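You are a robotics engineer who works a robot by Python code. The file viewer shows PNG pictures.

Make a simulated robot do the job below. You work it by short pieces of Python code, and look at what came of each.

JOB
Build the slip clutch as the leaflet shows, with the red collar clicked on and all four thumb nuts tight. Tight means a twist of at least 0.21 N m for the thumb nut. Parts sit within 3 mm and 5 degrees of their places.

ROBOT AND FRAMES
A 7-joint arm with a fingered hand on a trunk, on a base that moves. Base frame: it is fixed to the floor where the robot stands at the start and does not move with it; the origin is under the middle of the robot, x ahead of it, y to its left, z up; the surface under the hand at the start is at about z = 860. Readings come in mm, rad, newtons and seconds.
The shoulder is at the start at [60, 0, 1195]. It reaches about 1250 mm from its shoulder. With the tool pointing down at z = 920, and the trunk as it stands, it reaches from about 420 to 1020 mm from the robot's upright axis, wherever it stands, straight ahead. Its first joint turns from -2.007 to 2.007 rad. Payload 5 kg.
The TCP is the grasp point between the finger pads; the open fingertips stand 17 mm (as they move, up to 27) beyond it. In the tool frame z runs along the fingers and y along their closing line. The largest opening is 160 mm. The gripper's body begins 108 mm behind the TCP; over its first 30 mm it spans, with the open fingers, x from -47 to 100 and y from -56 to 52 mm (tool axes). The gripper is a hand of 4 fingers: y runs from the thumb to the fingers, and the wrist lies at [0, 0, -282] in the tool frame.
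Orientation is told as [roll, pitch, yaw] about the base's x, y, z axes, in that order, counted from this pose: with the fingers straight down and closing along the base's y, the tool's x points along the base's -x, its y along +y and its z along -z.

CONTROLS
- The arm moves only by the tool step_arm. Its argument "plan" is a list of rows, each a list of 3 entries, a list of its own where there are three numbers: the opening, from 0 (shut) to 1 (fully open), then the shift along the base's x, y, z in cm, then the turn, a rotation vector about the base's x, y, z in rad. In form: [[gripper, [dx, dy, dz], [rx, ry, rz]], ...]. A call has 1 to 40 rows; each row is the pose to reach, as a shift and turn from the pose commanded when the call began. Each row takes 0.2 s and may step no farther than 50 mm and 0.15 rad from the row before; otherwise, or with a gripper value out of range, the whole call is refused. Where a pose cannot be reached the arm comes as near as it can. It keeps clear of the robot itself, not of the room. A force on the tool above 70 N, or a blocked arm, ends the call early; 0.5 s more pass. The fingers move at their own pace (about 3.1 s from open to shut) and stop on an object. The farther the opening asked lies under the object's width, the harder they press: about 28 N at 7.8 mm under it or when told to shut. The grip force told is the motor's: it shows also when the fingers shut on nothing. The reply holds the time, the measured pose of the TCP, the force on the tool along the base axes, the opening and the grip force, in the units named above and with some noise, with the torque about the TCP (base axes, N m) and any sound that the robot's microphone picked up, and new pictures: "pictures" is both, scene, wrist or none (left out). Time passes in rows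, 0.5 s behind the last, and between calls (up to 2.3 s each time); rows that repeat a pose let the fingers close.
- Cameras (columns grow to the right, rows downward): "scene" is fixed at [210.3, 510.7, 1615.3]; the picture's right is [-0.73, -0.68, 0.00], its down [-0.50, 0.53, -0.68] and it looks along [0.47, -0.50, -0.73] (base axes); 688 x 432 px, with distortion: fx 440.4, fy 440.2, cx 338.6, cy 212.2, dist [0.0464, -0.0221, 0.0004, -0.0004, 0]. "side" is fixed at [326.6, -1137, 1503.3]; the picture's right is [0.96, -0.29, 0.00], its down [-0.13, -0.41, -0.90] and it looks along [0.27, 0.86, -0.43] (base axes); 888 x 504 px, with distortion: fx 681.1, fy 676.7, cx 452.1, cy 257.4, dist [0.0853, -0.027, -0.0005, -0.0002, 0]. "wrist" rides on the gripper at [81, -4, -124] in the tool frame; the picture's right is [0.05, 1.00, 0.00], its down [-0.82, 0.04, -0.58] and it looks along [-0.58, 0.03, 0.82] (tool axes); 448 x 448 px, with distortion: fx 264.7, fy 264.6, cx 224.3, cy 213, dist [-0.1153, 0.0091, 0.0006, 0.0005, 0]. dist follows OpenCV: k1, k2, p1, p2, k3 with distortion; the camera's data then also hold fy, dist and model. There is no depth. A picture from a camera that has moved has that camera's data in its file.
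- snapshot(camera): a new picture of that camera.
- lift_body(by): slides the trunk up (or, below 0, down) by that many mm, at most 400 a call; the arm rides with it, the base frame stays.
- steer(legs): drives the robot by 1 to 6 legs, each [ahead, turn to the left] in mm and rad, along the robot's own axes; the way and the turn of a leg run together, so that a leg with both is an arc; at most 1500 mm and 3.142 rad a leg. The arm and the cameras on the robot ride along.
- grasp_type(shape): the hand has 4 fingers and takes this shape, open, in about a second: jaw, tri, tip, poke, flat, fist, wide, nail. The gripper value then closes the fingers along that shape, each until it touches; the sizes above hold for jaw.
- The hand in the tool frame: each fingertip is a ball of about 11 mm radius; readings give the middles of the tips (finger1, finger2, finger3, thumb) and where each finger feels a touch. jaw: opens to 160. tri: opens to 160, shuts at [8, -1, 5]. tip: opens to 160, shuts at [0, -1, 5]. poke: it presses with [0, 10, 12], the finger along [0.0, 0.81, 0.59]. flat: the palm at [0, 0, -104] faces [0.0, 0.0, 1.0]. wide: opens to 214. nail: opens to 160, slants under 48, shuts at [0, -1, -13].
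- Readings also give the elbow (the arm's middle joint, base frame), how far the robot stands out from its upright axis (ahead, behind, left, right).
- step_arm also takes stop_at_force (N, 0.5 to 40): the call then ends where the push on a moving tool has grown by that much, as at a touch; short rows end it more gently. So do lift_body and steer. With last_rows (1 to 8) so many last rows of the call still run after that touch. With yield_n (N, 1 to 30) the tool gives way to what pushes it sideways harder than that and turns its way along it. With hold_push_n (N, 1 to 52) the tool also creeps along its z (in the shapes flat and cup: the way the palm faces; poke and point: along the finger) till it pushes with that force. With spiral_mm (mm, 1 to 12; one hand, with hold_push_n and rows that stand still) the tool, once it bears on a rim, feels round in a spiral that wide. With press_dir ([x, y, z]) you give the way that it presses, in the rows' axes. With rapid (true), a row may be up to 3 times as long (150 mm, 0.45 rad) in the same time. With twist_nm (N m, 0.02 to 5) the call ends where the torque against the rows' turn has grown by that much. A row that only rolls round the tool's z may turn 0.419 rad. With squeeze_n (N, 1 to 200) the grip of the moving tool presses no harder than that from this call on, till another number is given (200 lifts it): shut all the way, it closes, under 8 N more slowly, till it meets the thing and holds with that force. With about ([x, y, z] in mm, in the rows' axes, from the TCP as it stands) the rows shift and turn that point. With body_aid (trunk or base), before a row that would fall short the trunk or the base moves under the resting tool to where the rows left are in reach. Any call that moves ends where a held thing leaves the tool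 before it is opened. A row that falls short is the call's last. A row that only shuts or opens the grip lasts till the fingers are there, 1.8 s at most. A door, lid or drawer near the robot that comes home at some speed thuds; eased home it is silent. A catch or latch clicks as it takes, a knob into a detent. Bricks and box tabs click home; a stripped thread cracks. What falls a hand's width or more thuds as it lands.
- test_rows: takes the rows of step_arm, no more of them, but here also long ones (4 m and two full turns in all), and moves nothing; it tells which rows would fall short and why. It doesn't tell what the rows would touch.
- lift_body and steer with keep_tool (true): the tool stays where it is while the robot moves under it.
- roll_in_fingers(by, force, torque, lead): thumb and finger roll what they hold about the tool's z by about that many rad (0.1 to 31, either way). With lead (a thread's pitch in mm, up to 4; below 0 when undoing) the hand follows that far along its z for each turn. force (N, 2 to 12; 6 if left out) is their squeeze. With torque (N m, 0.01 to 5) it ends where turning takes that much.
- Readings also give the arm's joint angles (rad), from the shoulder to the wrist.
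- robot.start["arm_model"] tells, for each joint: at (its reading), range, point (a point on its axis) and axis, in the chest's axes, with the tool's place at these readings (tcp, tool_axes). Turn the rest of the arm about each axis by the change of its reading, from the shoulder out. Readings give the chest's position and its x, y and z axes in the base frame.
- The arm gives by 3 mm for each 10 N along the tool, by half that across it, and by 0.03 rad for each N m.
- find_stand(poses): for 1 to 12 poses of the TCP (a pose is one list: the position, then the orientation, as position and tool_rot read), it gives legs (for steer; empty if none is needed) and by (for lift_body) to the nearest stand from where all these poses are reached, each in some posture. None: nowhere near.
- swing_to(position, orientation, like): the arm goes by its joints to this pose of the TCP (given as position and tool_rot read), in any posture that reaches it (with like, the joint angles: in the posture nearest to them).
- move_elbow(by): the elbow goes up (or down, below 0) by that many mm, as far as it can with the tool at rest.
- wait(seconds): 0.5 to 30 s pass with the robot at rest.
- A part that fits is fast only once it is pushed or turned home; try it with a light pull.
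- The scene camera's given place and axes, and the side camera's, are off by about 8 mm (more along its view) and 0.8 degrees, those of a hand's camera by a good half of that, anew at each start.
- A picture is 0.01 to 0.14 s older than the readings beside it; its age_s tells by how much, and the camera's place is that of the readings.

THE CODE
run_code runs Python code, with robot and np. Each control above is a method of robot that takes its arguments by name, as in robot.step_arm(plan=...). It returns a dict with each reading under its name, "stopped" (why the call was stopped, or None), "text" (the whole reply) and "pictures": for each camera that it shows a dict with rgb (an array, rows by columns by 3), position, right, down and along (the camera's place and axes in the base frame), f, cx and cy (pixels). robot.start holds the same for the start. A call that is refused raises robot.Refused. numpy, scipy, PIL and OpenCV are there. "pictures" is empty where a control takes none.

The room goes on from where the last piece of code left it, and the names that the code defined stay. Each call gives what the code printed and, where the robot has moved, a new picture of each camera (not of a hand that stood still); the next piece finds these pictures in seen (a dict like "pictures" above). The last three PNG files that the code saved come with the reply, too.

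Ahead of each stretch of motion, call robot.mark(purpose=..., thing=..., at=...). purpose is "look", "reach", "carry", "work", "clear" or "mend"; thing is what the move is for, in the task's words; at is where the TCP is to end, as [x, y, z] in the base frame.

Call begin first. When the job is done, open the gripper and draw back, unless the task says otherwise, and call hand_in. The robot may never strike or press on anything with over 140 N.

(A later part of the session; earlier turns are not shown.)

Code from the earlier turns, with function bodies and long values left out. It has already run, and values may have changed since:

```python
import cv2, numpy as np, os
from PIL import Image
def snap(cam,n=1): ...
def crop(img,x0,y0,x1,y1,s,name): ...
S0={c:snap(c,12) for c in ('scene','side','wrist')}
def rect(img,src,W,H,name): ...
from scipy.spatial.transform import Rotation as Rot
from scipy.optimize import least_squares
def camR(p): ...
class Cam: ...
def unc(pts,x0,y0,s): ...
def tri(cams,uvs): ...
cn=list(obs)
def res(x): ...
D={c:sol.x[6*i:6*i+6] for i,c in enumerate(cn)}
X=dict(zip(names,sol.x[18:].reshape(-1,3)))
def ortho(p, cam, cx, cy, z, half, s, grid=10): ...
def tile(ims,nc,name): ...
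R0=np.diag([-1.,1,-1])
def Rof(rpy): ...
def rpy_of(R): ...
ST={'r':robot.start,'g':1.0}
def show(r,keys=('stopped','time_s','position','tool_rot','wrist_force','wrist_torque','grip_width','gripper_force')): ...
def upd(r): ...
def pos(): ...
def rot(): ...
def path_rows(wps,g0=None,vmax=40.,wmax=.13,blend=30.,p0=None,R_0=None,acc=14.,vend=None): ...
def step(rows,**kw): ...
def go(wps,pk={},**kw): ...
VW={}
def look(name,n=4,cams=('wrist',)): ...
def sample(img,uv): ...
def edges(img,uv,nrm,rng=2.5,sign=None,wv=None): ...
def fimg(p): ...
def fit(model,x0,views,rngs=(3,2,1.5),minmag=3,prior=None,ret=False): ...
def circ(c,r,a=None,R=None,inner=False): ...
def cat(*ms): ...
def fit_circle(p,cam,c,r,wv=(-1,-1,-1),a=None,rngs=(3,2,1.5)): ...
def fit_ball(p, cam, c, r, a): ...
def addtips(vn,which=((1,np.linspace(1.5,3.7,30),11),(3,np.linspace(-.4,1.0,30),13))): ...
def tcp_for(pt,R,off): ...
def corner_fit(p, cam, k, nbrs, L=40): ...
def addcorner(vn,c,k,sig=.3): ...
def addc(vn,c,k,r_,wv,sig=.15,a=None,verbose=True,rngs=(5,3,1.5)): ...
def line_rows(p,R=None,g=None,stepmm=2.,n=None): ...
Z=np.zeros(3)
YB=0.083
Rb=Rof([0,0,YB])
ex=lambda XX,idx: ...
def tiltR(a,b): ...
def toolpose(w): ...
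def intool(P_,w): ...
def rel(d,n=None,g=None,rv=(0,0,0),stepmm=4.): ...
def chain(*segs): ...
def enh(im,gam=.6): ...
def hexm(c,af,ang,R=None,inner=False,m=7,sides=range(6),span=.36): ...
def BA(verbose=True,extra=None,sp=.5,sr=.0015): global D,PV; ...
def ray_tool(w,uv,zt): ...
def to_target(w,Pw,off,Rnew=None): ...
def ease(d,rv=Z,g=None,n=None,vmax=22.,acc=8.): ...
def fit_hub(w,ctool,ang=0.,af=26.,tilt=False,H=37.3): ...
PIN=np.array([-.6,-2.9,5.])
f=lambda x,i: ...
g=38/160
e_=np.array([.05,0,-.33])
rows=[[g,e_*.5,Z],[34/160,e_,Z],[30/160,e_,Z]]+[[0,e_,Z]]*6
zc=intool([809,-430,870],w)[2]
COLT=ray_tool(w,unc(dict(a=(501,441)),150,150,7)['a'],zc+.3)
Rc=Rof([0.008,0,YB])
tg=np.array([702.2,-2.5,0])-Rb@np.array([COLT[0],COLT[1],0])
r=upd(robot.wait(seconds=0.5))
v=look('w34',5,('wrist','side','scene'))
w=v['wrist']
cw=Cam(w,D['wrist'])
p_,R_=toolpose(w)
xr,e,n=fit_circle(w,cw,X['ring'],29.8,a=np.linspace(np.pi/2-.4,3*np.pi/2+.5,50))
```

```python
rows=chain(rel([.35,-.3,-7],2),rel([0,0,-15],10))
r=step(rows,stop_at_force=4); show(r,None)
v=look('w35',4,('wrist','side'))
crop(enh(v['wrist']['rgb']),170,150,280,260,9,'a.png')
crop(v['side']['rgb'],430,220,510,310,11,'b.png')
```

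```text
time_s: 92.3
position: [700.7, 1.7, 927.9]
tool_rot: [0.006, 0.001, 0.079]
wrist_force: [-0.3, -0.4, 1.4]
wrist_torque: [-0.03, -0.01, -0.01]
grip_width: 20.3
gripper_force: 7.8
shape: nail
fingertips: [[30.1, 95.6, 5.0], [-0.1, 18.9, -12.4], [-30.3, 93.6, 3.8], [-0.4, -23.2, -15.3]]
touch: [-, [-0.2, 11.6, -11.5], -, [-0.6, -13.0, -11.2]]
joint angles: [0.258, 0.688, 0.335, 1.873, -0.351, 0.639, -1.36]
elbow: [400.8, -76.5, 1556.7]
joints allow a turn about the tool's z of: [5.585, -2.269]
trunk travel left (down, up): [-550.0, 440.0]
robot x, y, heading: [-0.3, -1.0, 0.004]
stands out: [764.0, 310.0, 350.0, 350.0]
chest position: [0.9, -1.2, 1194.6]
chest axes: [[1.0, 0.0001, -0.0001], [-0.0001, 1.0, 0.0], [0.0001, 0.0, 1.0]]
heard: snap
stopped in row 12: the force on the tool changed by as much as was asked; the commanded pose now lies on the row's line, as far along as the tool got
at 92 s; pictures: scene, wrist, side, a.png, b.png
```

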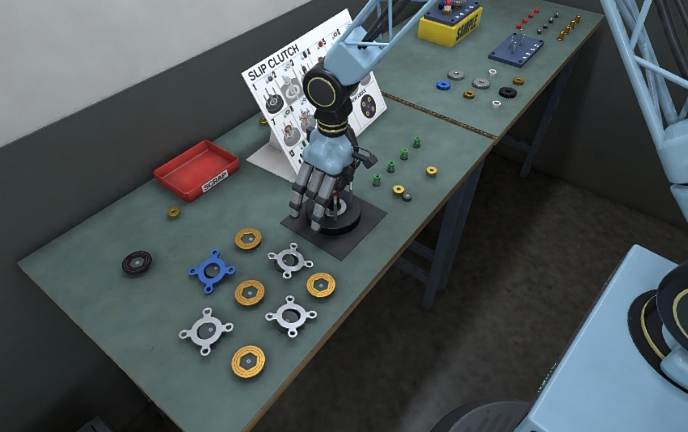

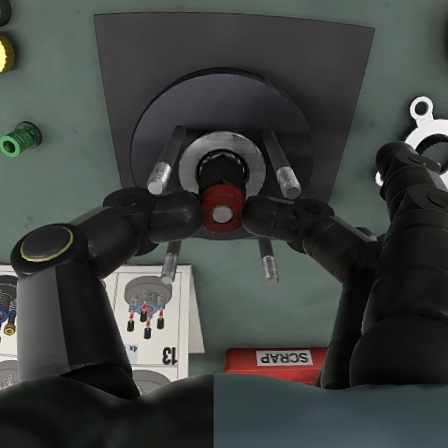

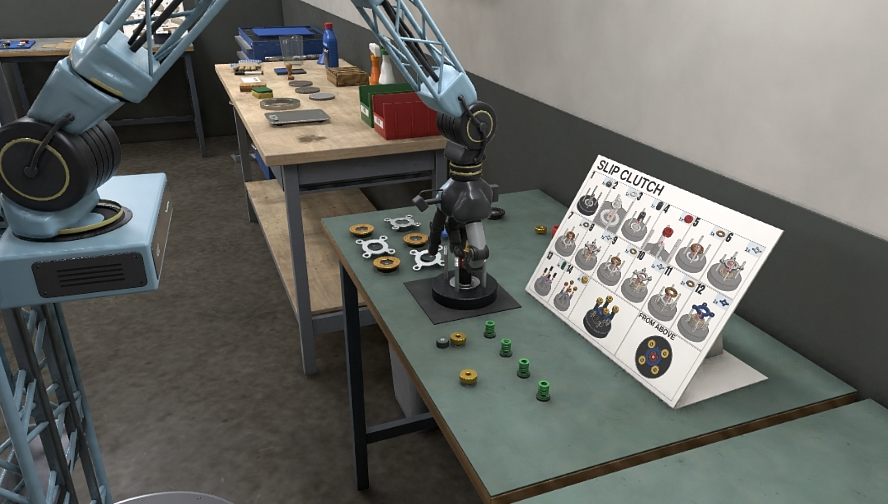

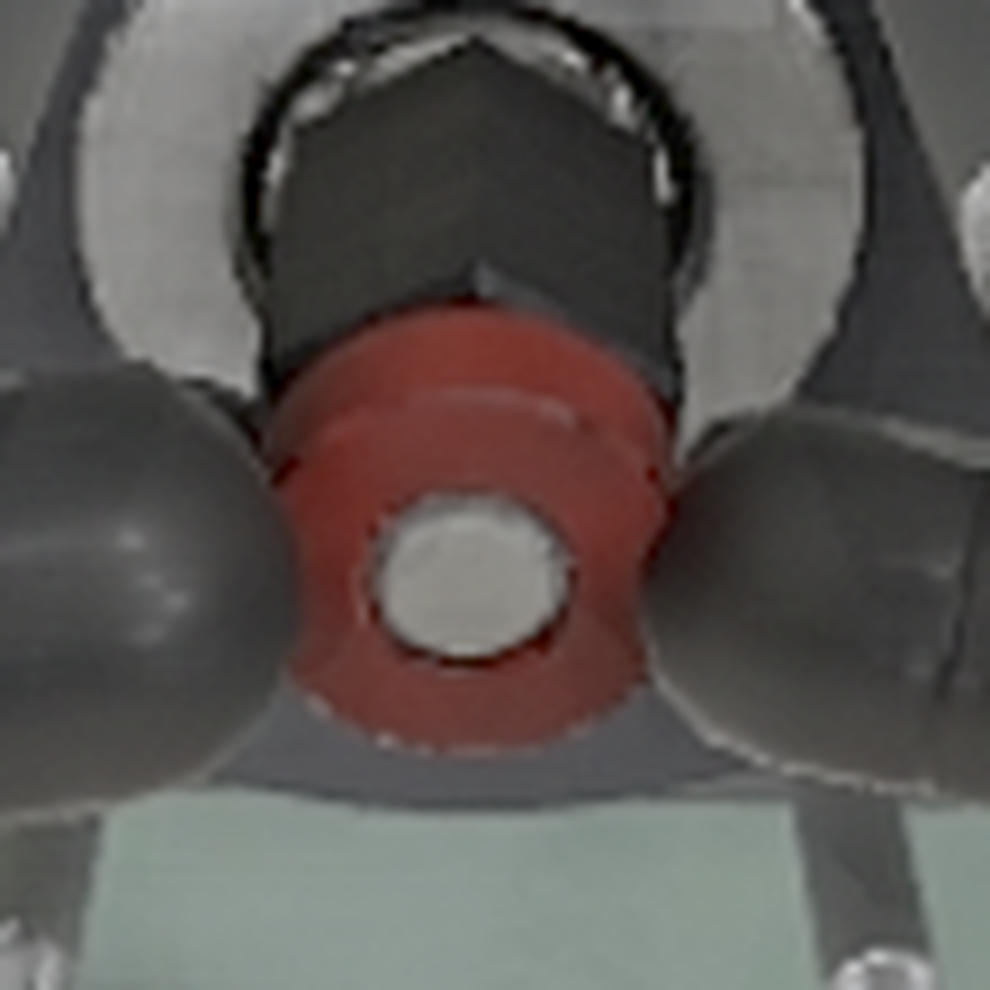

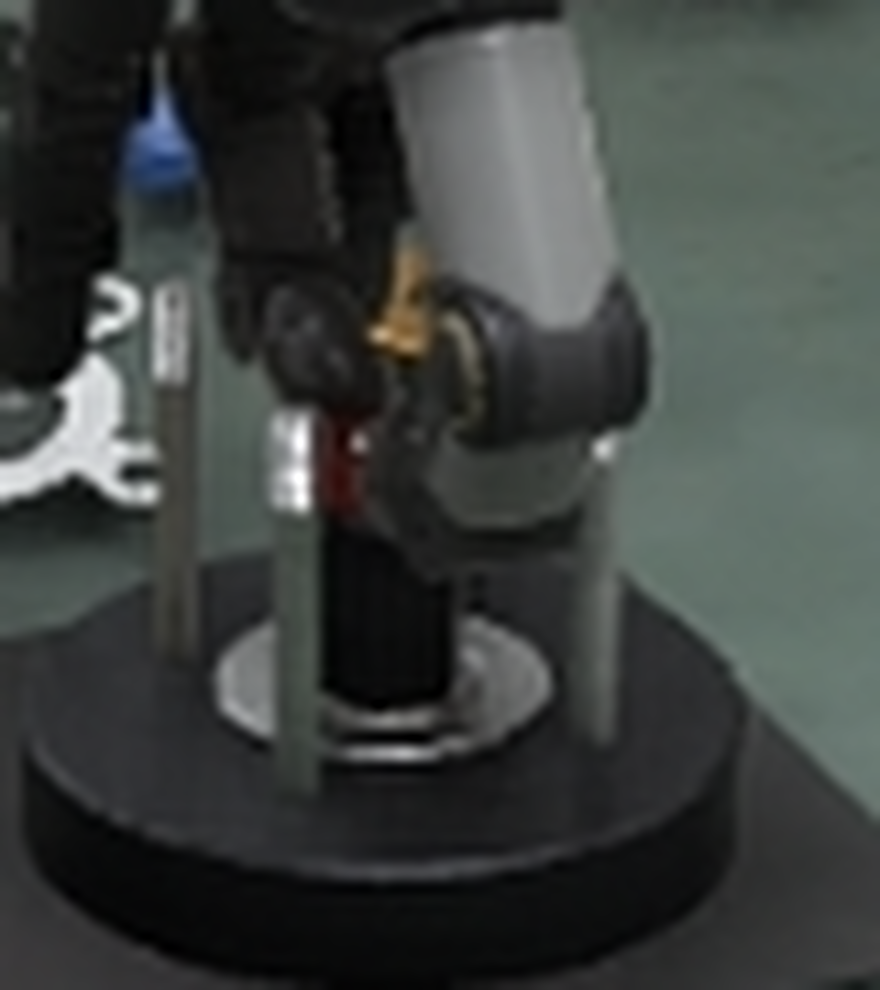

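```python
robot.mark(purpose='work',thing='red collar',at=[701,2,928])
r=step([[0,[0,0,-.12],Z],[0,[0,0,-.24],Z],[0,[0,0,-.24],Z],[0,[0,0,-.24],Z]]); show(r); print(r.get('mean force'),r.get('heard'),r.get('touch'))
r=step([[0,[0,0,.15],Z],[0,[0,0,.3],Z],[0,[0,0,.42],Z],[0,[0,0,.42],Z],[0,[0,0,.42],Z]]); show(r); print(r.get('mean force'),r.get('heard'),r.get('touch'))
v=look('w36',3,('wrist',))
crop(enh(v['wrist']['rgb']),170,150,280,260,9,'a.png')
```

```text
{'stopped': None, 'time_s': 93.1, 'position': [698.6, 1.2, 926.9], 'tool_rot': [0.006, 0.0, 0.079], 'wrist_force': [-0.2, 0.2, 4.5], 'wrist_torque': [-0.02, -0.01, 0.0], 'grip_width': 20.2, 'gripper_force': 8.3}
[-0.06, -0.31, 4.39] None [None, [0.0, 12.0, -11.8], None, [0.5, -13.0, -12.2]]
{'stopped': None, 'time_s': 94.3, 'position': [699.6, 1.9, 929.3], 'tool_rot': [0.006, 0.001, 0.079], 'wrist_force': [0.1, 0.1, -0.7], 'wrist_torque': [0.03, 0.03, -0.01], 'grip_width': 19.9, 'gripper_force': 7.7}
[-0.46, -0.22, -1.73] None [None, [0.3, 11.6, -9.7], None, [0.2, -13.6, -10.7]]
at 94 s; pictures: scene, wrist, side, a.png
```

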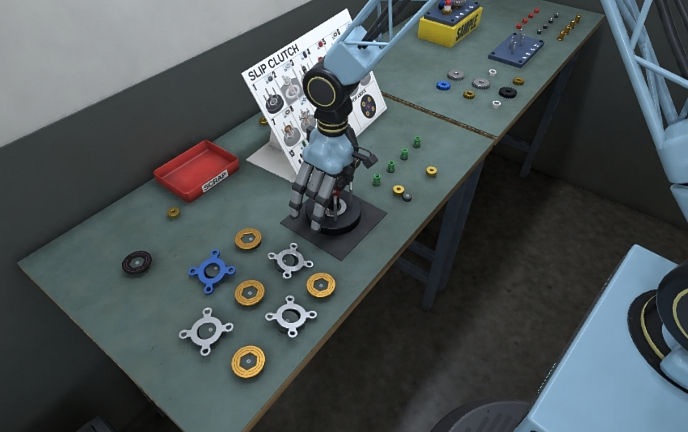

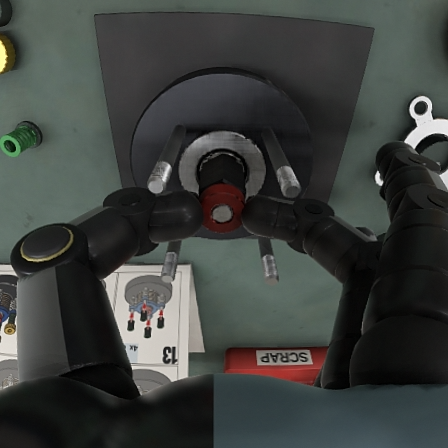

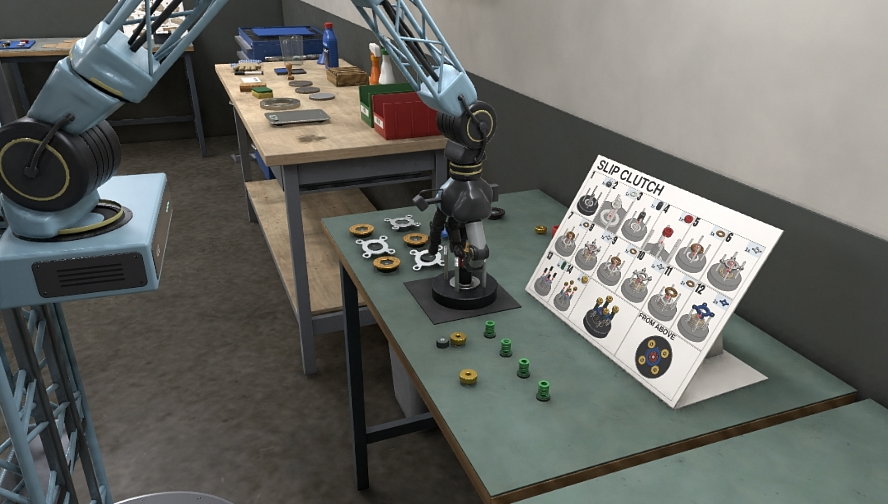

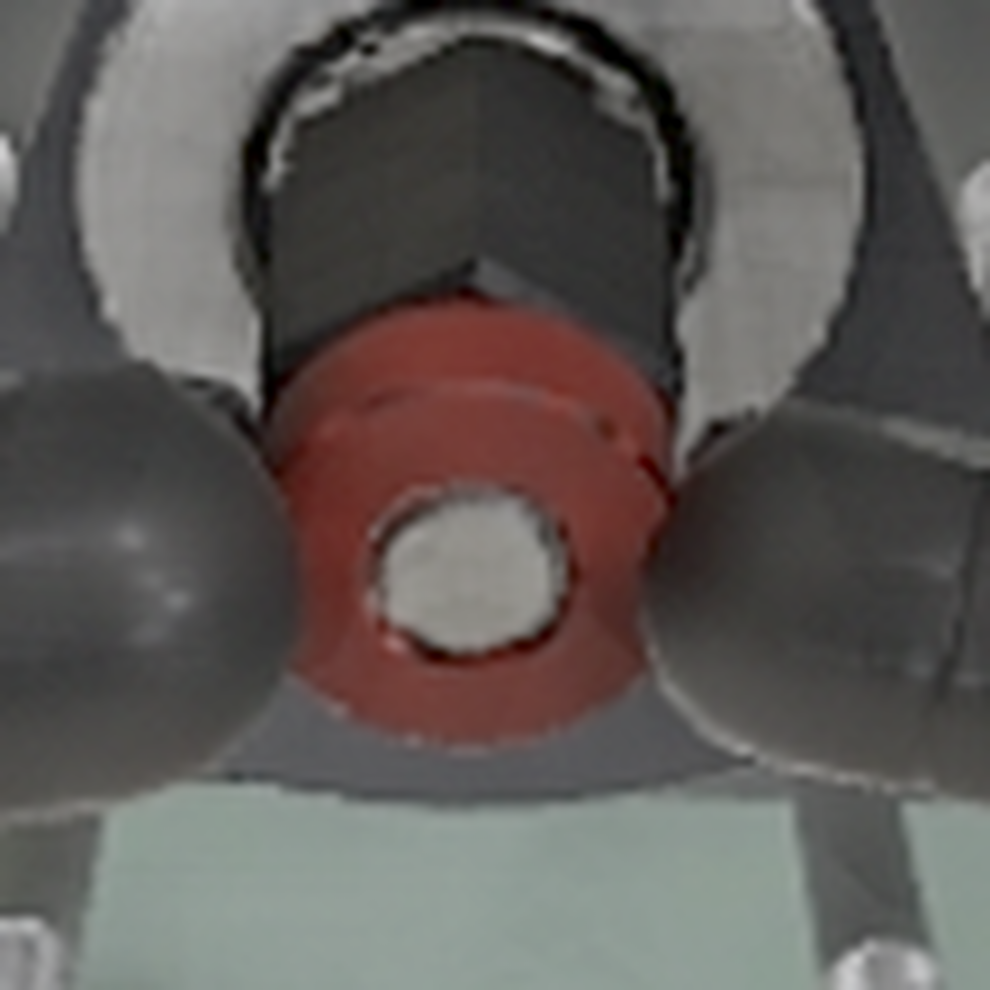

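```python
def plateR(x): return Rot.from_rotvec([x[3],x[4],0]).as_matrix()@Rot.from_rotvec([0,0,x[5]]).as_matrix()
def plate_model(x,dims,cam,th):
    R=plateR(x); c=np.array(x[:3]); ro,ri,re,rh,rp=dims; ms=[]
    a=np.concatenate([k*np.pi/2+np.linspace(-.42,.42,7) for k in range(4)]); ms.append(circ(c,ro,a,R))
    ms.append(circ(c,ri,np.linspace(0,2*np.pi,28,endpoint=False),R,True))
    for k in range(4):
        b=np.pi/4+k*np.pi/2; e=c+R@np.array([np.cos(b),np.sin(b),0])*rp
        ms.append(circ(e,re,b+np.linspace(-1.9,1.9,12),R)); ms.append(circ(e,rh,np.linspace(0,2*np.pi,10,endpoint=False),R,True))
    P_,T_,O_=cat(*ms)
    # walls that face the camera show their lower edge as the outline
    v=cam.C-P_; v/=np.linalg.norm(v,axis=1,keepdims=True); fac=((v*O_).sum(1)>0)
    return P_,T_,O_,fac,R
def fit_plate(x0,views,th=3.,dims=(28.6,17.6,8.8,4.7,40.),wv=(-1,-1,-1),free=False,rngs=(4,3,2,1.5),low=True,minmag=3):
    facs=[plate_model(x0,dims,cam,th)[3] for _,cam in views]
    def f(x,i):
        P_,T_,O_,fac,R=plate_model(x,x[6:11] if free else dims,views[i][1],th)
        if low: P_=P_-np.outer(facs[i]*th*low,R[:,2])
        return P_,T_,O_,wv
    return fit(f,np.r_[x0,dims] if free else x0,views,rngs,minmag=minmag)
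def init_plate(ears):  # ears: list of (cam, 4 px) in order
    def rs(x):
        R=plateR(x); E=np.array([x[:3]+R@np.array([np.cos(np.pi/4+k*np.pi/2),np.sin(np.pi/4+k*np.pi/2),0])*40 for k in range(4)])
        r=[]
        for cam,px in ears:
            uv=cam.proj(E)
            for q in px: r+=list(uv[np.argmin(np.linalg.norm(uv-q,axis=1))]-q)
        return np.array(r)
    return rs
C0={c:Cam(S0[c],D[c]) for c in cn}
U=lambda pts,x0,y0,s:np.array(list(unc(dict(enumerate(pts)),x0,y0,s).values()))
E_={'p1':[(C0['scene'],U([(735,583),(647,622),(797,655),(708,700)],110,100,4)),(C0['wrist'],U([(565,190),(677,213),(548,309),(653,331)],0,0,3))],
    'p2':[(C0['scene'],U([(720,797),(639,864),(810,857),(730,933)],110,100,4)),(C0['wrist'],U([(749,122),(871,118)],0,0,3)),(C0['side'],U([(214,171),(118,187),(246,225),(146,241)],330,195,4))],
    'p3':[(C0['scene'],U([(389,847),(295,937),(477,909),(381,1004)],110,100,4)),(C0['wrist'],U([(981,220),(1093,218),(970,336),(1074,332)],0,0,3))],
    'pb':[(C0['scene'],U([(421,610),(331,686),(485,680),(394,758)],110,100,4)),(C0['wrist'],U([(799,402),(894,406),(782,500),(872,503)],0,0,3))]}
PL={}
V0=[(fimg(S0[c]),C0[c]) for c in ('scene','wrist')]
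for k in E_:
    s=least_squares(init_plate(E_[k]),np.r_[X[k],0,0,0]); x0=s.x
    x,e,n=fit_plate(x0,V0,th=6 if k=='pb' else 3,wv=(1,0,-1) if k=='pb' else (-1,-1,-1),free=True,rngs=(2,1.5,1.5),low=.6)
    PL[k]=x[:6]; print(k,x0[:3],np.degrees(x0[3:]),round(s.cost,2),'->',x[:3],np.degrees(x[3:6]),x[6:],round(e,2),n)
DS={}
def disc_model(x,af=28.6,ro=29.1):
    R=Rot.from_rotvec([x[3],x[4],0]).as_matrix(); return cat(circ(x[:3],ro,None,R),hexm(x[:3],af,x[5],R,inner=True))
for k,a0 in (('d1',-10),('d2',5),('d3',1),('d4',15)):
    f=lambda x,i:(*disc_model(np.r_[x[0],x[1],X[k][2],0,0,x[2]],x[3],x[4]),(-1,0,1))
    x,e,n=fit(f,[X[k][0],X[k][1],np.radians(a0),28.6,29.1],V0); DS[k]=np.r_[x[0],x[1],X[k][2],0,0,x[2]]; print(k,x[:2],np.degrees(x[2]),x[3:],e)
def ray_toolx(w,uv,xt):
    cw=Cam(w,D['wrist']); p_,R_=toolpose(w); o=R_.T@(cw.C-p_); d=R_.T@cw.ray(np.array(uv,float)); return o+d*(xt-o[0])/d[0]
w=VW['w26']['wrist']
for nm_,uv,xt in (('thDIP',(135,196),16),('thPIP',(58,240),19),('fDIP',(319.5,201),13),('fPIP',(375,251),14)): print(nm_,ray_toolx(w,uv,xt))
w=VW['w30']['wrist']
for nm_,uv,xt in (('thDIP',(80,187),16),('thPIP',(58,240),19),('fDIP',(366,205),13),('fPIP',(392,258),14)): print(nm_,ray_toolx(w,uv,xt))
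```

```text
p1 [669.86 161.89 876.65] [ 9.11 -8.83 -8.2 ] 0.7 -> [669.99 161.65 876.54] [10.23 -8.42 -7.81] [28.52 17.55  8.64  4.94 39.88] 0.18 288
p2 [572.41 250.72 875.57] [10.68  0.62  5.8 ] 0.32 -> [572.06 250.78 876.9 ] [10.18  1.2   5.57] [28.47 17.45  8.58  4.86 39.85] 0.18 237
p3 [663.33 377.46 875.65] [ 1.24 -0.12  7.32] 1.44 -> [663.51 377.53 876.24] [-0.36  0.36  7.37] [28.53 17.57  8.49  4.96 40.12] 0.18 288
pb [765.94 290.99 878.6 ] [-12.56  -4.86  -3.39] 0.79 -> [766.44 291.18 879.14] [-13.33  -5.09  -3.55] [28.83 16.91  9.16  4.03 39.87] 0.22 288
d1 [782.28 184.55] -8.537207939807473 [27.52 29.12] 0.17247477911990644
d2 [670.18 271.04] 5.967249699207421 [27.85 29.04] 0.15596035499480027
d3 [579.58 162.8 ] 4.887511525880232 [27.94 28.95] 0.18125321007407885
d4 [561.01 362.67] 13.53636295027303 [27.96 28.89] 0.1939422708346037
thDIP [ 16.   -43.86 -24.98]
thPIP [ 19.   -61.91 -60.52]
fDIP [ 13.    45.42 -17.73]
fPIP [ 14.    57.28 -54.62]
thDIP [ 16.   -73.44 -18.56]
thPIP [ 19.   -61.91 -60.52]
fDIP [ 13.    69.82 -19.37]
fPIP [ 14.    62.81 -58.45]
at 94 s; pictures: none, as the robot has not moved
```

```python
BC=np.array([701.7,-2.45]); ZS=961.55; YS=0.0836
def stud_xy(k,x=(0,0,0)): a=YS+x[2]+np.pi/4+k*np.pi/2; return BC+np.array(x[:2])+40*np.array([np.cos(a),np.sin(a)])   # 0=sB 1=sA 2=sD 3=sC
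def cyl_sil(cam,c,r,z0,z1,m=6):
    v=c-cam.C[:2]; dist=np.linalg.norm(v); v=v/dist; n=np.array([-v[1],v[0]]); ms=[]
    for s in (1,-1):
        o=s*n*np.sqrt(1-(r/dist)**2)-v*r/dist
        P_=np.c_[np.tile(c+r*o,(m,1)),np.linspace(z0,z1,m)]; ms.append((P_,np.tile([0,0,1.],(m,1)),np.tile(np.r_[s*n,0],(m,1))))
    return cat(*ms),np.arctan2(v[1],v[0])
def studs_model(x,cam,ks,rs=3.95,zt=ZS,zb=946.5):
    ms=[]
    for k in ks:
        c=stud_xy(k,x); m,a=cyl_sil(cam,c,rs,zb+2,zt-2.5); ms.append(m)
        ms.append(circ([c[0],c[1],zt],rs-.65,a+np.linspace(-.9,.9,7)))
        ms.append(circ([c[0],c[1],zb],rs,a+np.pi+np.linspace(-.9,.9,7)))
    return cat(*ms)
def draw(w,cam,pts,box,s,col=(255,0,255),gam=.7,im=None):
    if im is None: im=cv2.resize(enh(w['rgb'],gam)[box[1]:box[3],box[0]:box[2]],None,fx=s,fy=s,interpolation=cv2.INTER_CUBIC)
    for q in (cam.proj(pts)-box[:2]+.5)*s-.5: cv2.circle(im,(int(round(q[0])),int(round(q[1]))),1,col,-1)
    return im
for vn in ('w15','w19','w22','w25','w34','w35'):
    w=VW[vn]['wrist']; cw=Cam(w,D['wrist'])
    xr,e,n=fit_circle(w,cw,X['ring'],29.8,a=np.linspace(np.pi/2-.2,3*np.pi/2+.3,50))
    f=lambda x,i:(*studs_model(x,cw,(1,2),x[3],ZS,x[4]),(-1,-1,-1))
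    x,e2,n=fit(f,[xr[0]-BC[0],xr[1]-BC[1],0,3.95,946.5],[(fimg(w),cw)],(3,2,1.5)); print(vn,xr[:2]-BC,xr[2],'studs',x[:2],np.degrees(x[2]),x[3:],round(e2,2),n)
w=VW['w25']['wrist']; cw=Cam(w,D['wrist'])
xr,e,n=fit_circle(w,cw,X['ring'],29.8,a=np.linspace(np.pi/2-.2,3*np.pi/2+.3,50))
Image.fromarray(enh(ortho(w,cw,xr[0],xr[1],928.3,20,20,5))).save('b.png')
w=VW['w35']['wrist']; cw=Cam(w,D['wrist'])
Image.fromarray(draw(w,cw,studs_model(x,cw,(0,1,2,3),x[3],ZS,x[4])[0],np.array([130,110,320,300]),6)).save('a.png')
xr,e,n=fit_circle(w,cw,X['ring'],29.8,a=np.linspace(np.pi/2-.2,3*np.pi/2+.3,50))
for nm_,uv,z in (('bottom vertex',(478,35),892),('top vertex',(478,262),927.6)):
    q=cw.onz(unc(dict(a=uv),170,150,9)['a'],z); print(nm_,q[:2]-xr[:2],np.degrees(np.arctan2(xr[1]-q[1],xr[0]-q[0])))
```

```text
w15 [0.93 0.21] 29.84474581203275 studs [0.62 0.19] 0.2473249081554092 [  4.04 945.67] 0.13 49
w19 [0.98 0.55] 29.808818088962 studs [1.04 0.46] 0.029882869512759445 [  4.05 945.67] 0.15 49
w22 [ 1.23 -0.11] 29.863952014683093 studs [ 0.88 -0.29] 0.11948931636498565 [  4.08 946.27] 0.13 50
w25 [0.01 0.45] 29.784422555445623 studs [-0.02  0.42] 0.17702883805145098 [  3.94 945.62] 0.17 49
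w34 [0.54 0.25] 29.74279773554472 studs [0.54 0.17] 0.16097016197100447 [  3.99 945.5 ] 0.13 50
w35 [-0.46  0.42] 29.76007822255986 studs [-0.33  0.36] 0.029453012818025148 [  3.79 944.52] 0.19 49
bottom vertex [-14.78  -1.34] 5.190402664804811
top vertex [-15.12  -1.36] 5.136165330121546
at 94 s; pictures: b.png, a.png
```

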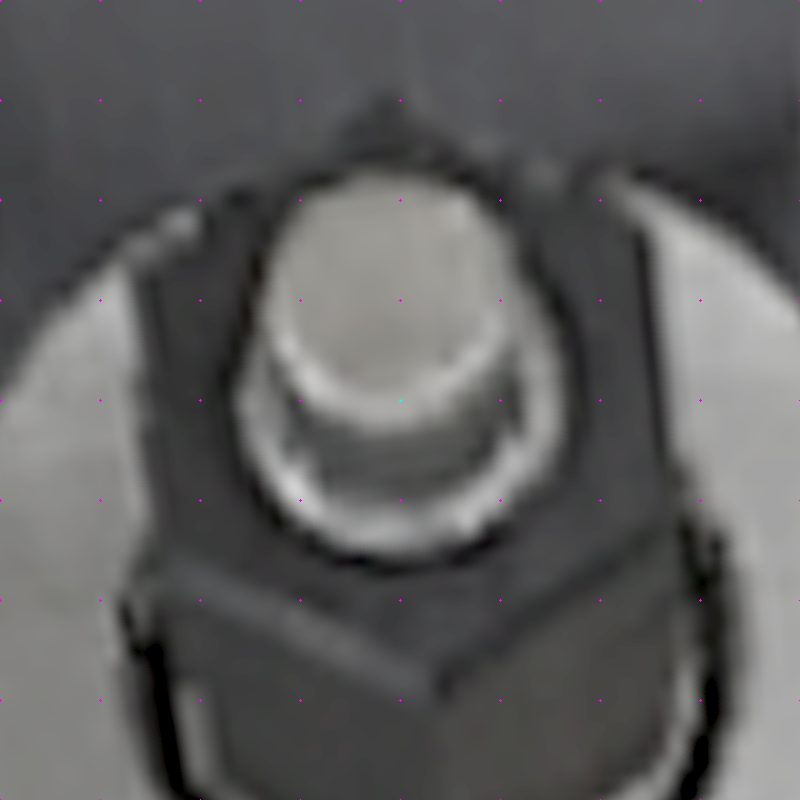

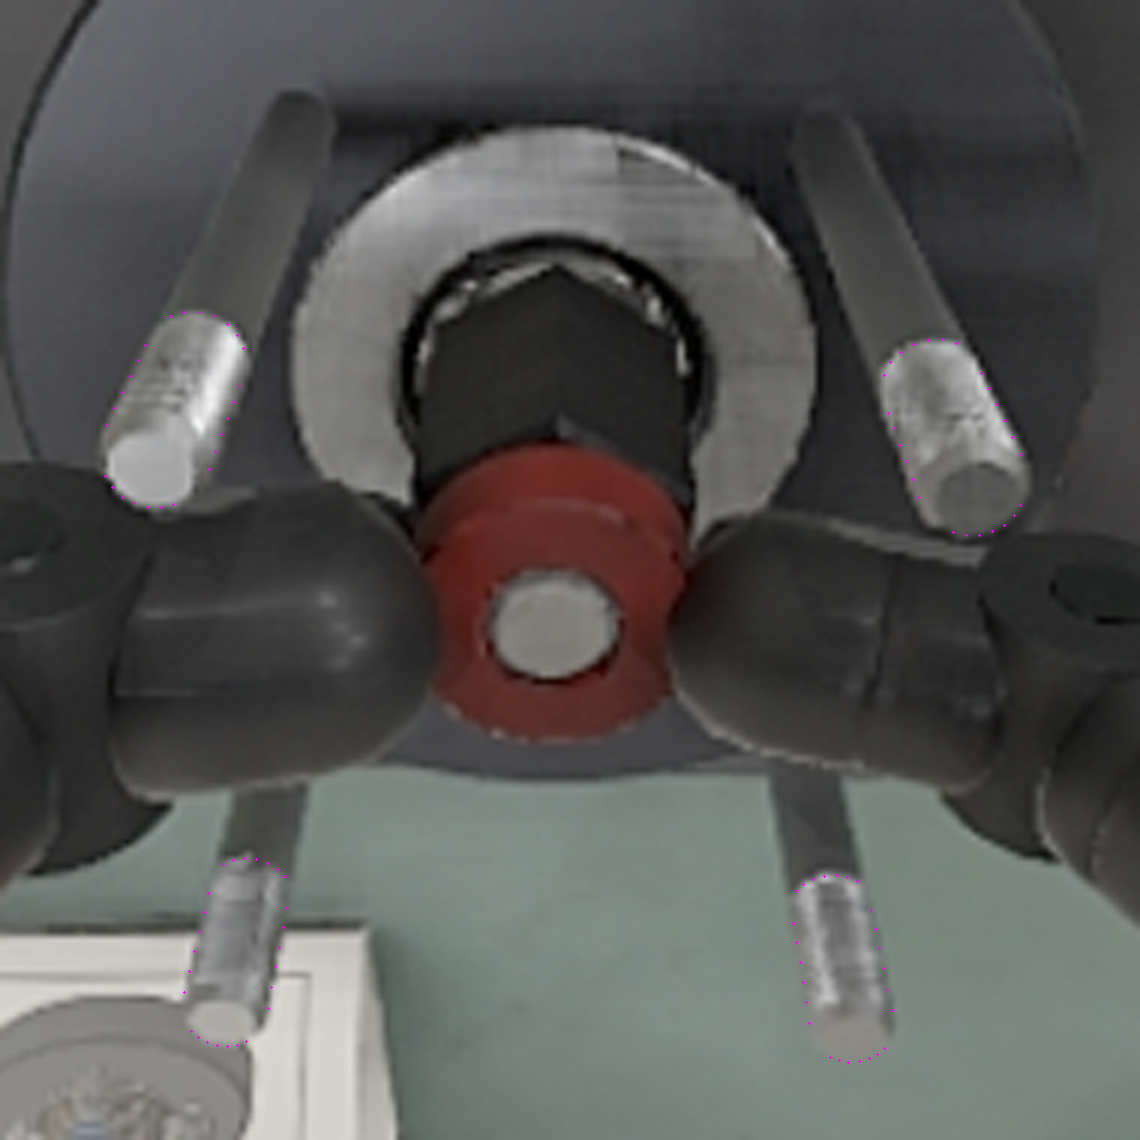

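```python
YS=0.0858; HUBA=np.radians(5.2)
robot.mark(purpose='clear',thing='red collar',at=[700,2,998])
g=46/160
r=step([[36/160,[0,0,-.1],Z],[g,[0,0,0],Z]]+ease([0,0,69],g=g,vmax=30,acc=10)); show(r)
v=look('w37',4,('wrist','side')); crop(enh(v['wrist']['rgb']),170,80,280,190,9,'b.png')
k='d4'; Rk=Rof([0,0,DS[k][5]])
robot.mark(purpose='reach',thing='friction disc',at=[561,365,880])
r=upd(robot.grasp_type(shape='tip')); ST['g']=1.0
GD=76/160
tg=tcp_for([DS[k][0],DS[k][1],920],Rk,[PIN[0],PIN[1],0])
r=go([([655,130,1000],Rof([0,0,.14]),GD),(tg,Rk,GD)],pk=dict(blend=70,vmax=42))
r=upd(robot.wait(seconds=0.5)); show(r); print(tg,r['fingertips'],r.get('touch'))
def see_disc(name,k):
    v=look(name,4,('wrist',)); w=v['wrist']; cw=Cam(w,D['wrist']); z=DS[k][2]
    yaw=rpy_of(toolpose(w)[1])[2]
    def f(x,i):
        P_,T_,O_=disc_model(np.r_[x[0],x[1],z,0,0,x[2]],x[3],x[4]); vv=cw.C-P_; fac=(vv*O_).sum(1)>0
        return P_-np.outer(fac0*2.2,[0,0,1]),T_,O_,(-1,0,1)
    P_,T_,O_=disc_model(DS[k]); fac0=((cw.C-P_)*O_).sum(1)>0
    x,e,n=fit(f,[DS[k][0],DS[k][1],DS[k][5],27.9,29.0],[(fimg(w),cw)],(5,3,1.5)); print(k,x[:2],np.degrees(x[2]),x[3:],round(e,2),n)
    Image.fromarray(draw(w,cw,f(x,0)[0],np.array([140,95,310,240]),6,gam=.9)).save('a.png')
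    return w,x
w,x=see_disc('w38',k)
```

```text
{'stopped': None, 'time_s': 96.2, 'position': [699.7, 0.3, 998.2], 'tool_rot': [0.006, 0.0, 0.079], 'wrist_force': [0.2, 0.3, -0.5], 'wrist_torque': [-0.02, -0.05, 0.0], 'grip_width': 47.6, 'gripper_force': 0.1}
{'stopped': None, 'time_s': 100.5, 'position': [558.3, 365.6, 921.2], 'tool_rot': [-0.002, 0.0, 0.238], 'wrist_force': [-0.5, 0.4, -0.4], 'wrist_torque': [-0.01, -0.01, 0.01], 'grip_width': 76.3, 'gripper_force': 0.1}
[559.75 365.35 920.  ] [[29.6, 124.6, -14.9], [-0.5, 48.7, 7.0], [-29.9, 122.9, -13.4], [-0.4, -50.6, 4.0]] None
d4 [561.92 363.86] 13.480981661619177 [28.87 28.88] 0.14 90
at 100 s; pictures: scene, wrist, side, b.png, a.png
```

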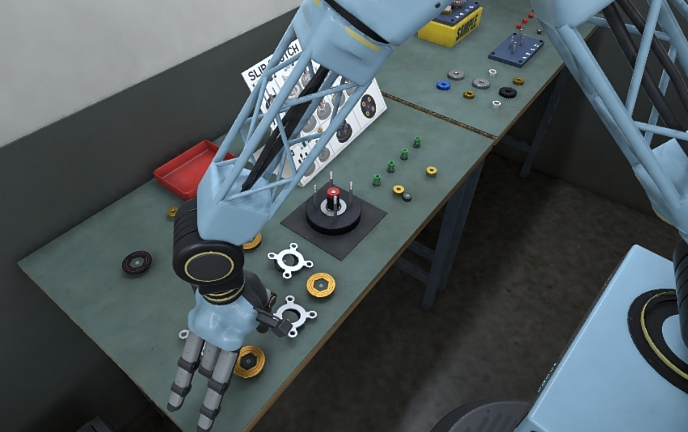

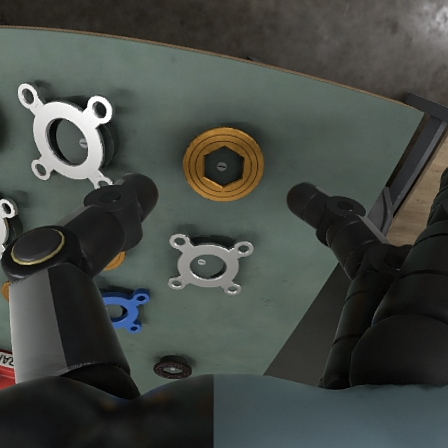

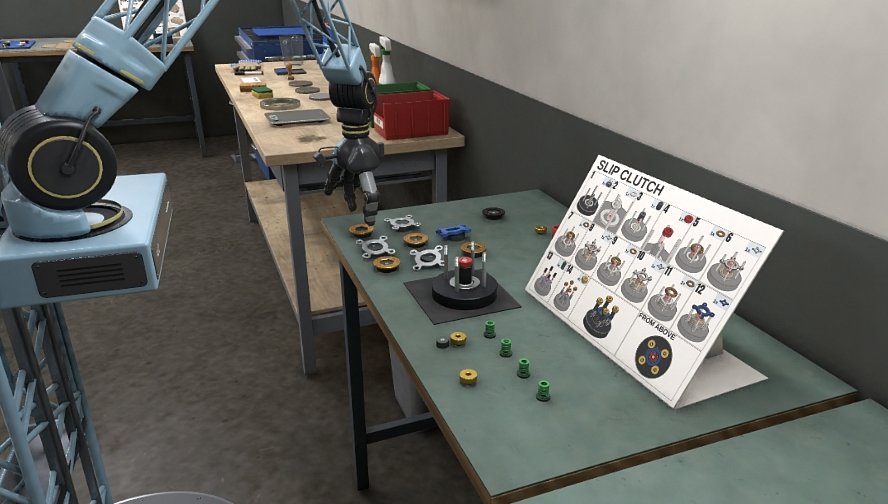

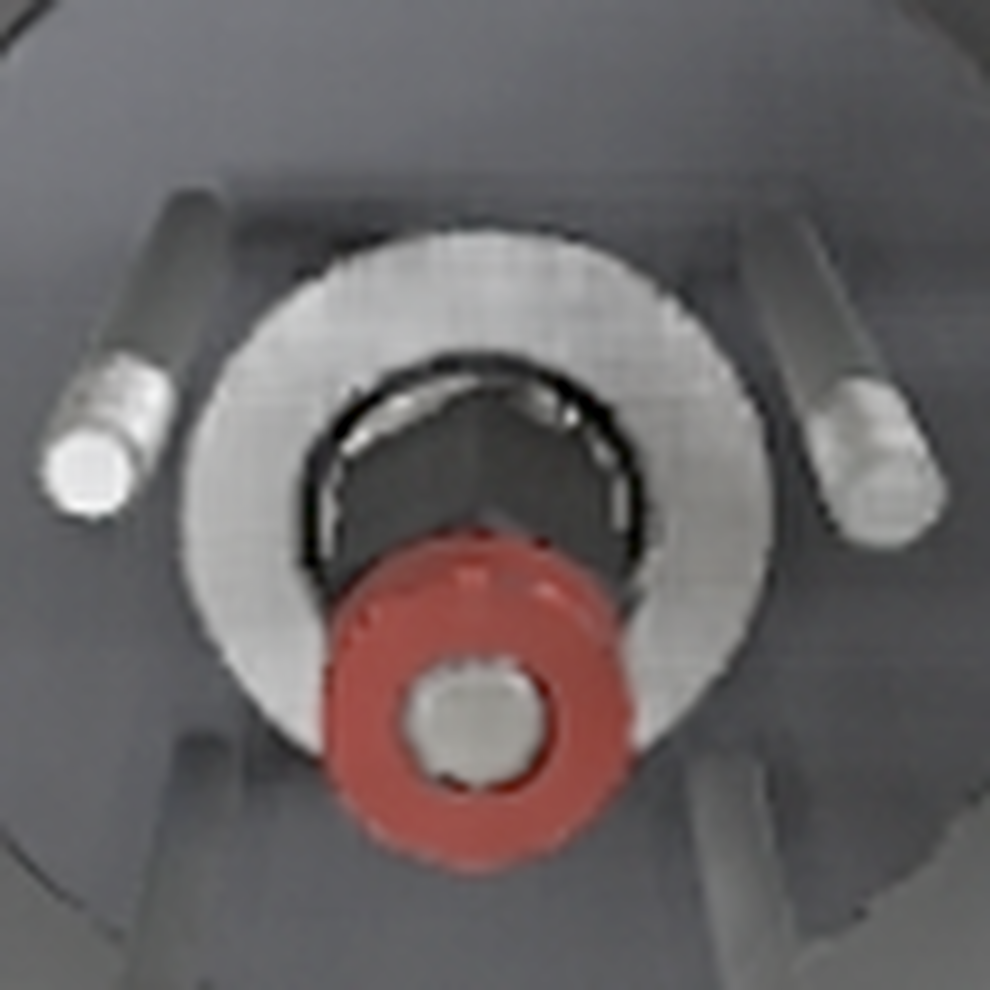

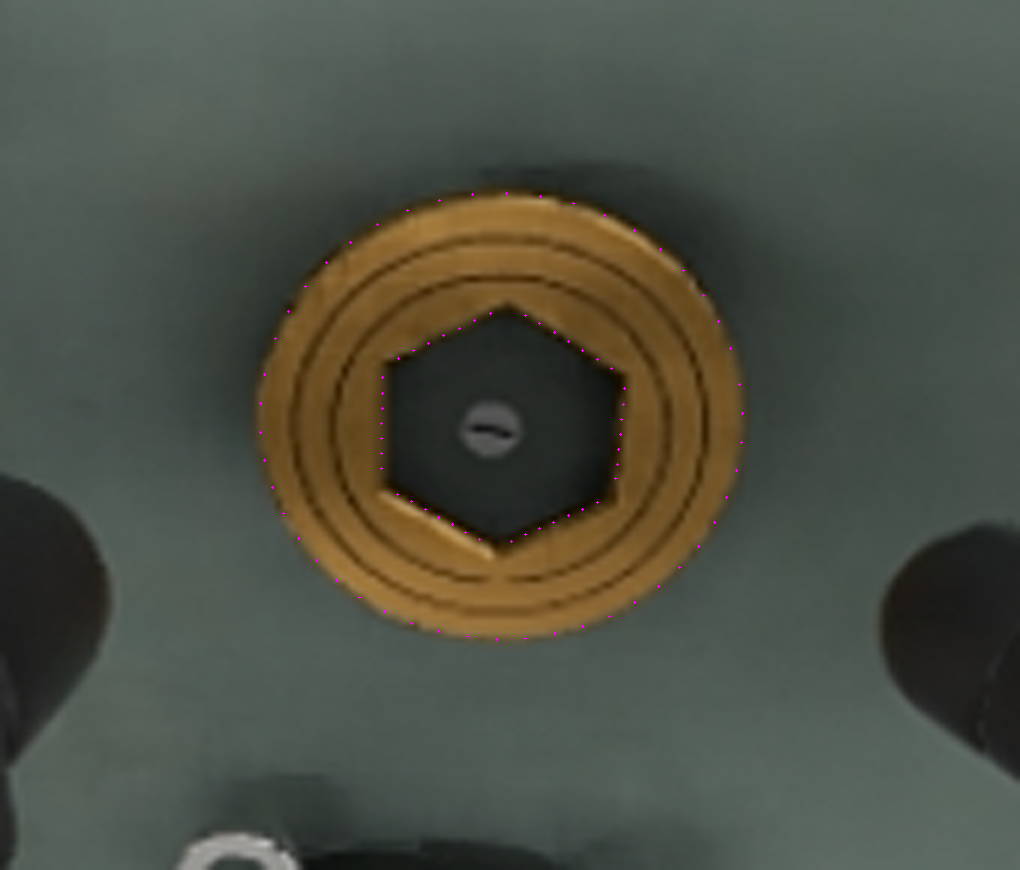

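```python
def zoom(w,box=(140,120,310,260),s=6,gam=.8): return cv2.resize(enh(w['rgb'],gam)[box[1]:box[3],box[0]:box[2]],None,fx=s,fy=s,interpolation=cv2.INTER_CUBIC)
def descend_grip(w,xy,Rk,ztcp=880.,sq=6,pin=PIN,hold=5):
    p_,R_=toolpose(w); d,rv=to_target(w,[xy[0],xy[1],ztcp-pin[2]],pin,Rk); d[2]=ztcp-(p_[2]+pos()[2])/2
    print('move',d,rv)
    rows=ease(d,rv,acc=7); e=rows[-1]; rows+=[e]+[[0,e[1],e[2]]]*hold
    r=step(rows,squeeze_n=sq); show(r); print(r['fingertips'],r.get('touch')); return r
r=descend_grip(w,x[:2],Rof([0,0,x[2]]))
v=look('w39',3,('wrist',)); Image.fromarray(zoom(v['wrist'])).save('a.png')
```

```text
move [  0.91   0.55 -41.05] [ 0.  0. -0.]
{'stopped': None, 'time_s': 103.8, 'position': [561.4, 366.4, 879.3], 'tool_rot': [-0.002, 0.0, 0.238], 'wrist_force': [-0.7, -0.3, -0.8], 'wrist_torque': [-0.01, 0.0, -0.03], 'grip_width': 52.7, 'gripper_force': 6.2}
[[30.2, 102.6, 0.8], [0.1, 35.9, 5.9], [-29.7, 106.4, 0.4], [0.0, -40.2, 4.0]] [None, [-0.1, 27.7, 5.8], None, [-0.1, -28.3, 3.8]]
at 104 s; pictures: scene, wrist, side, a.png
```

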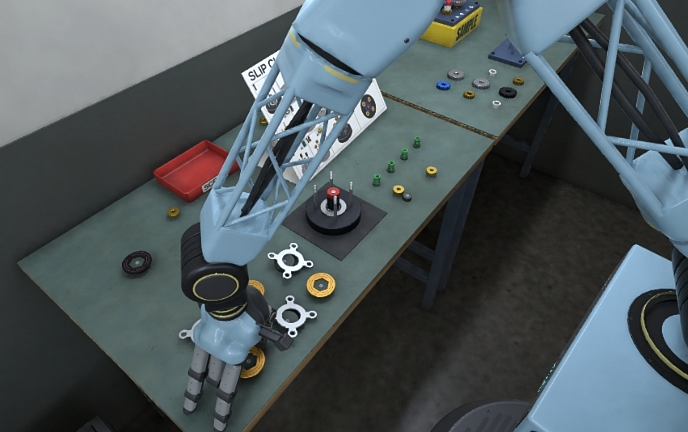

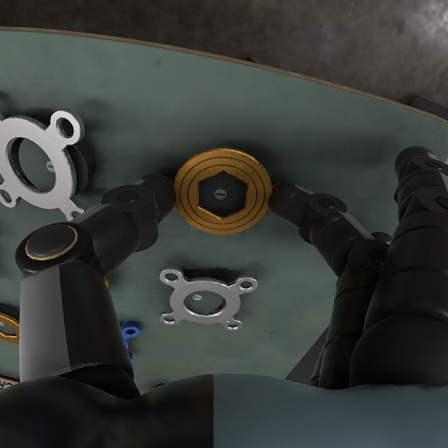

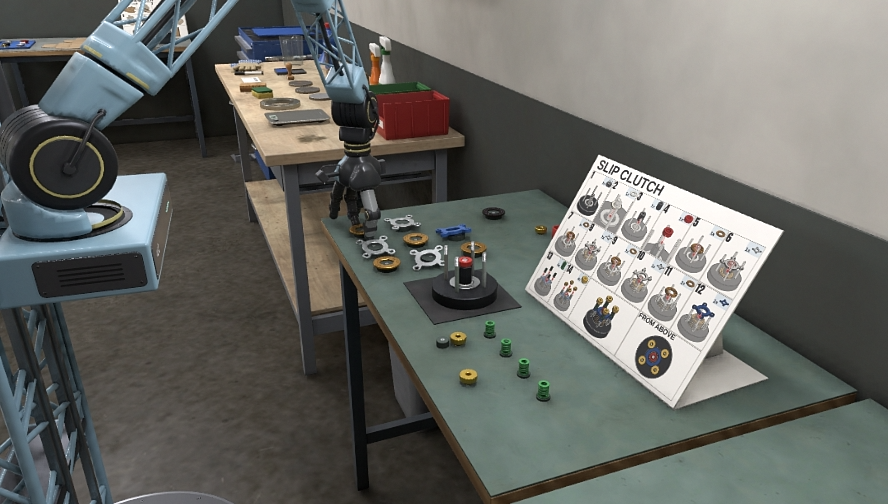

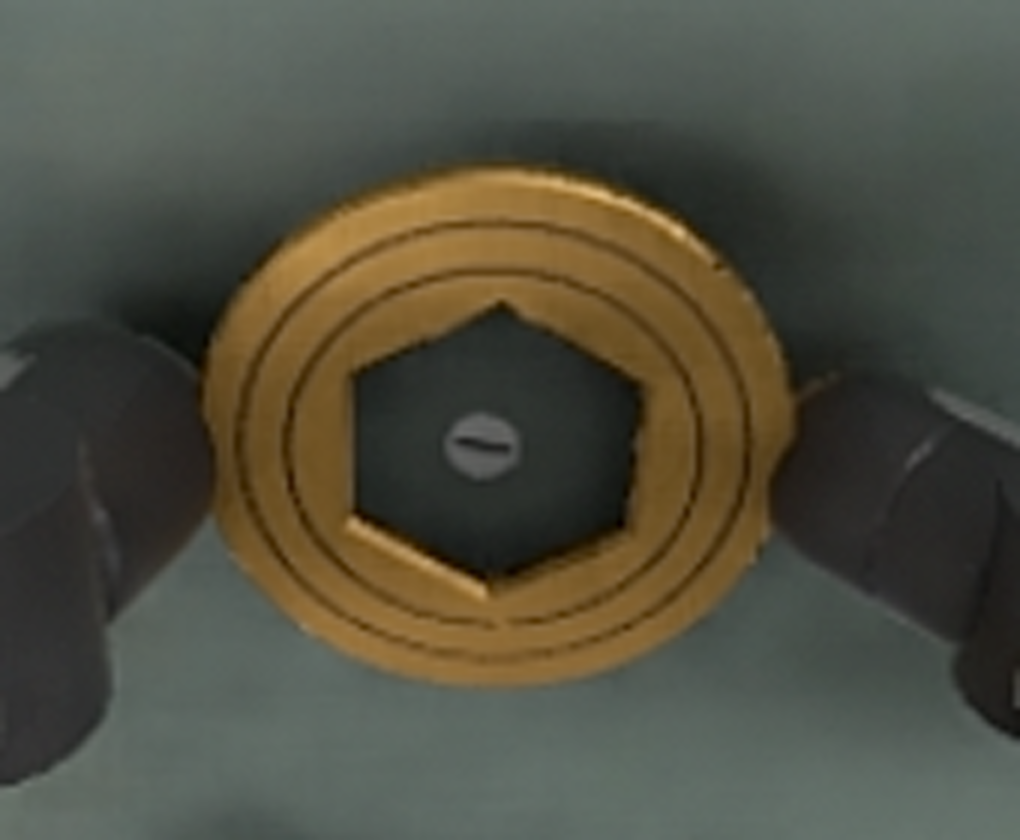

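```python
def held_disc(w,x0,free_z=False,rngs=(4,2,1.5),show_=None):
    """x: centre (tool), tilt about tool x,y , hex angle against the tool's yaw"""
    p_,R_=toolpose(w); cw=Cam(w,D['wrist']); Rl=R_@R0   # level frame that rides with the tool
    a=np.r_[np.linspace(-1.2,1.2,24),np.linspace(np.pi-1.2,np.pi+1.2,24)]
    def mdl(x):
        R=Rl@Rot.from_rotvec([x[3],x[4],0]).as_matrix(); c=p_+R_@x[:3]
        return cat(circ(c,28.9,a,R),hexm(c,28.85,x[5],R,inner=True,m=9)),R
    (P_,T_,O_),R=mdl(np.array(x0,float)); fac=((cw.C-P_)*O_).sum(1)>0
    def f(x,i):
        (P_,T_,O_),R=mdl(x); return P_-np.outer(fac*2.2,R[:,2]),T_,O_,(-1,0,1)
    pr=lambda x:np.array([(x[2]-x0[2])*(.3 if free_z else 20)])
    x,e,n=fit(f,x0,[(fimg(w),cw)],rngs,prior=pr)
    print('held',x[:3],np.degrees(x[3:]),round(e,2),n)
    return x,mdl(x)[1],p_+R_@x[:3],f(x,0)[0]
def find_base(w,ks=(1,2),x0=(0,0,0)):
    cw=Cam(w,D['wrist'])
    f=lambda x,i:(*studs_model(x,cw,ks,4.0,ZS,945.6),(-1,-1,-1))
    x,e,n=fit(f,x0,[(fimg(w),cw)],(4,2,1.5),prior=lambda x:np.array([x[2]*200])); print('base',x[:2],np.degrees(x[2]),round(e,2),n)
    return BC+x[:2],YS+x[2],f(x,0)[0]
w=VW['w39']['wrist']; ct=intool([x[0],x[1],DS[k][2]],w); print(ct)
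H0=held_disc(w,np.r_[ct,0,0,0])[0]; held_disc(w,np.r_[ct,0,0,0],True)
def carry_to_base(H,yaw,z,name,via,zup=992,lift=30):
    Rn=Rof([0,0,yaw]) if np.isscalar(yaw) else yaw
    tg=np.r_[BC+[.4,.2],0]-Rn@np.array(H[:3]); tg[2]=z; p=pos()
    wps=[(p+[0,0,lift],None,0)]+via+[([tg[0],tg[1],zup],Rn,0),(tg,Rn,0)]
    r=go(wps,pk=dict(vmax=36,acc=9,blend=26))
    if r['stopped']: show(r); raise Exception(r['stopped'])
    r=upd(robot.wait(seconds=0.5)); show(r); print(tg,r.get('touch'))
    return look(name,5,('wrist','side'))['wrist']
robot.mark(purpose='carry',thing='friction disc',at=[701,0,908])
w=carry_to_base(H0,HUBA-H0[5],957,'w40',[([640,180,992],Rof([0,0,.14]),0)])
H,Rd,cd,pts=held_disc(w,H0); held_disc(w,H0,True); bc,by,pts2=find_base(w); print(cd,bc,np.degrees(rpy_of(toolpose(w)[1])))
Image.fromarray(draw(w,Cam(w,D['wrist']),np.r_[pts,pts2],np.array([140,100,310,260]),6)).save('a.png')
crop(VW['w40']['side']['rgb'],425,210,510,310,10,'b.png')
```

```text
[-0.11 -3.1   3.66]
held [ 0.14 -3.01  3.66] [-0.56  0.02 -0.04] 0.2 103
held [-0.25 -3.    4.42] [-0.57 -0.72 -0.17] 0.2 103
{'stopped': None, 'time_s': 108.0, 'position': [701.1, 1.8, 956.2], 'tool_rot': [-0.005, -0.001, 0.09], 'wrist_force': [-0.7, -1.4, 0.2], 'wrist_torque': [0.02, 0.06, -0.01], 'grip_width': 52.6, 'gripper_force': 6.5}
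[701.97   0.76 957.  ] [None, [-0.3, 27.9, 6.0], None, [0.3, -29.0, 3.7]]
held [ 0.06 -3.12  3.66] [-0.53 -0.57  0.32] 0.17 103
held [-0.48 -3.11  4.71] [-0.59 -1.58  0.  ] 0.18 103
base [-0.11  2.18] 0.033164475618928095 0.17 50
[701.46   1.03 953.23] [701.59  -0.27] [-0.14  0.07  5.2 ]
at 108 s; pictures: scene, wrist, side, a.png, b.png
```

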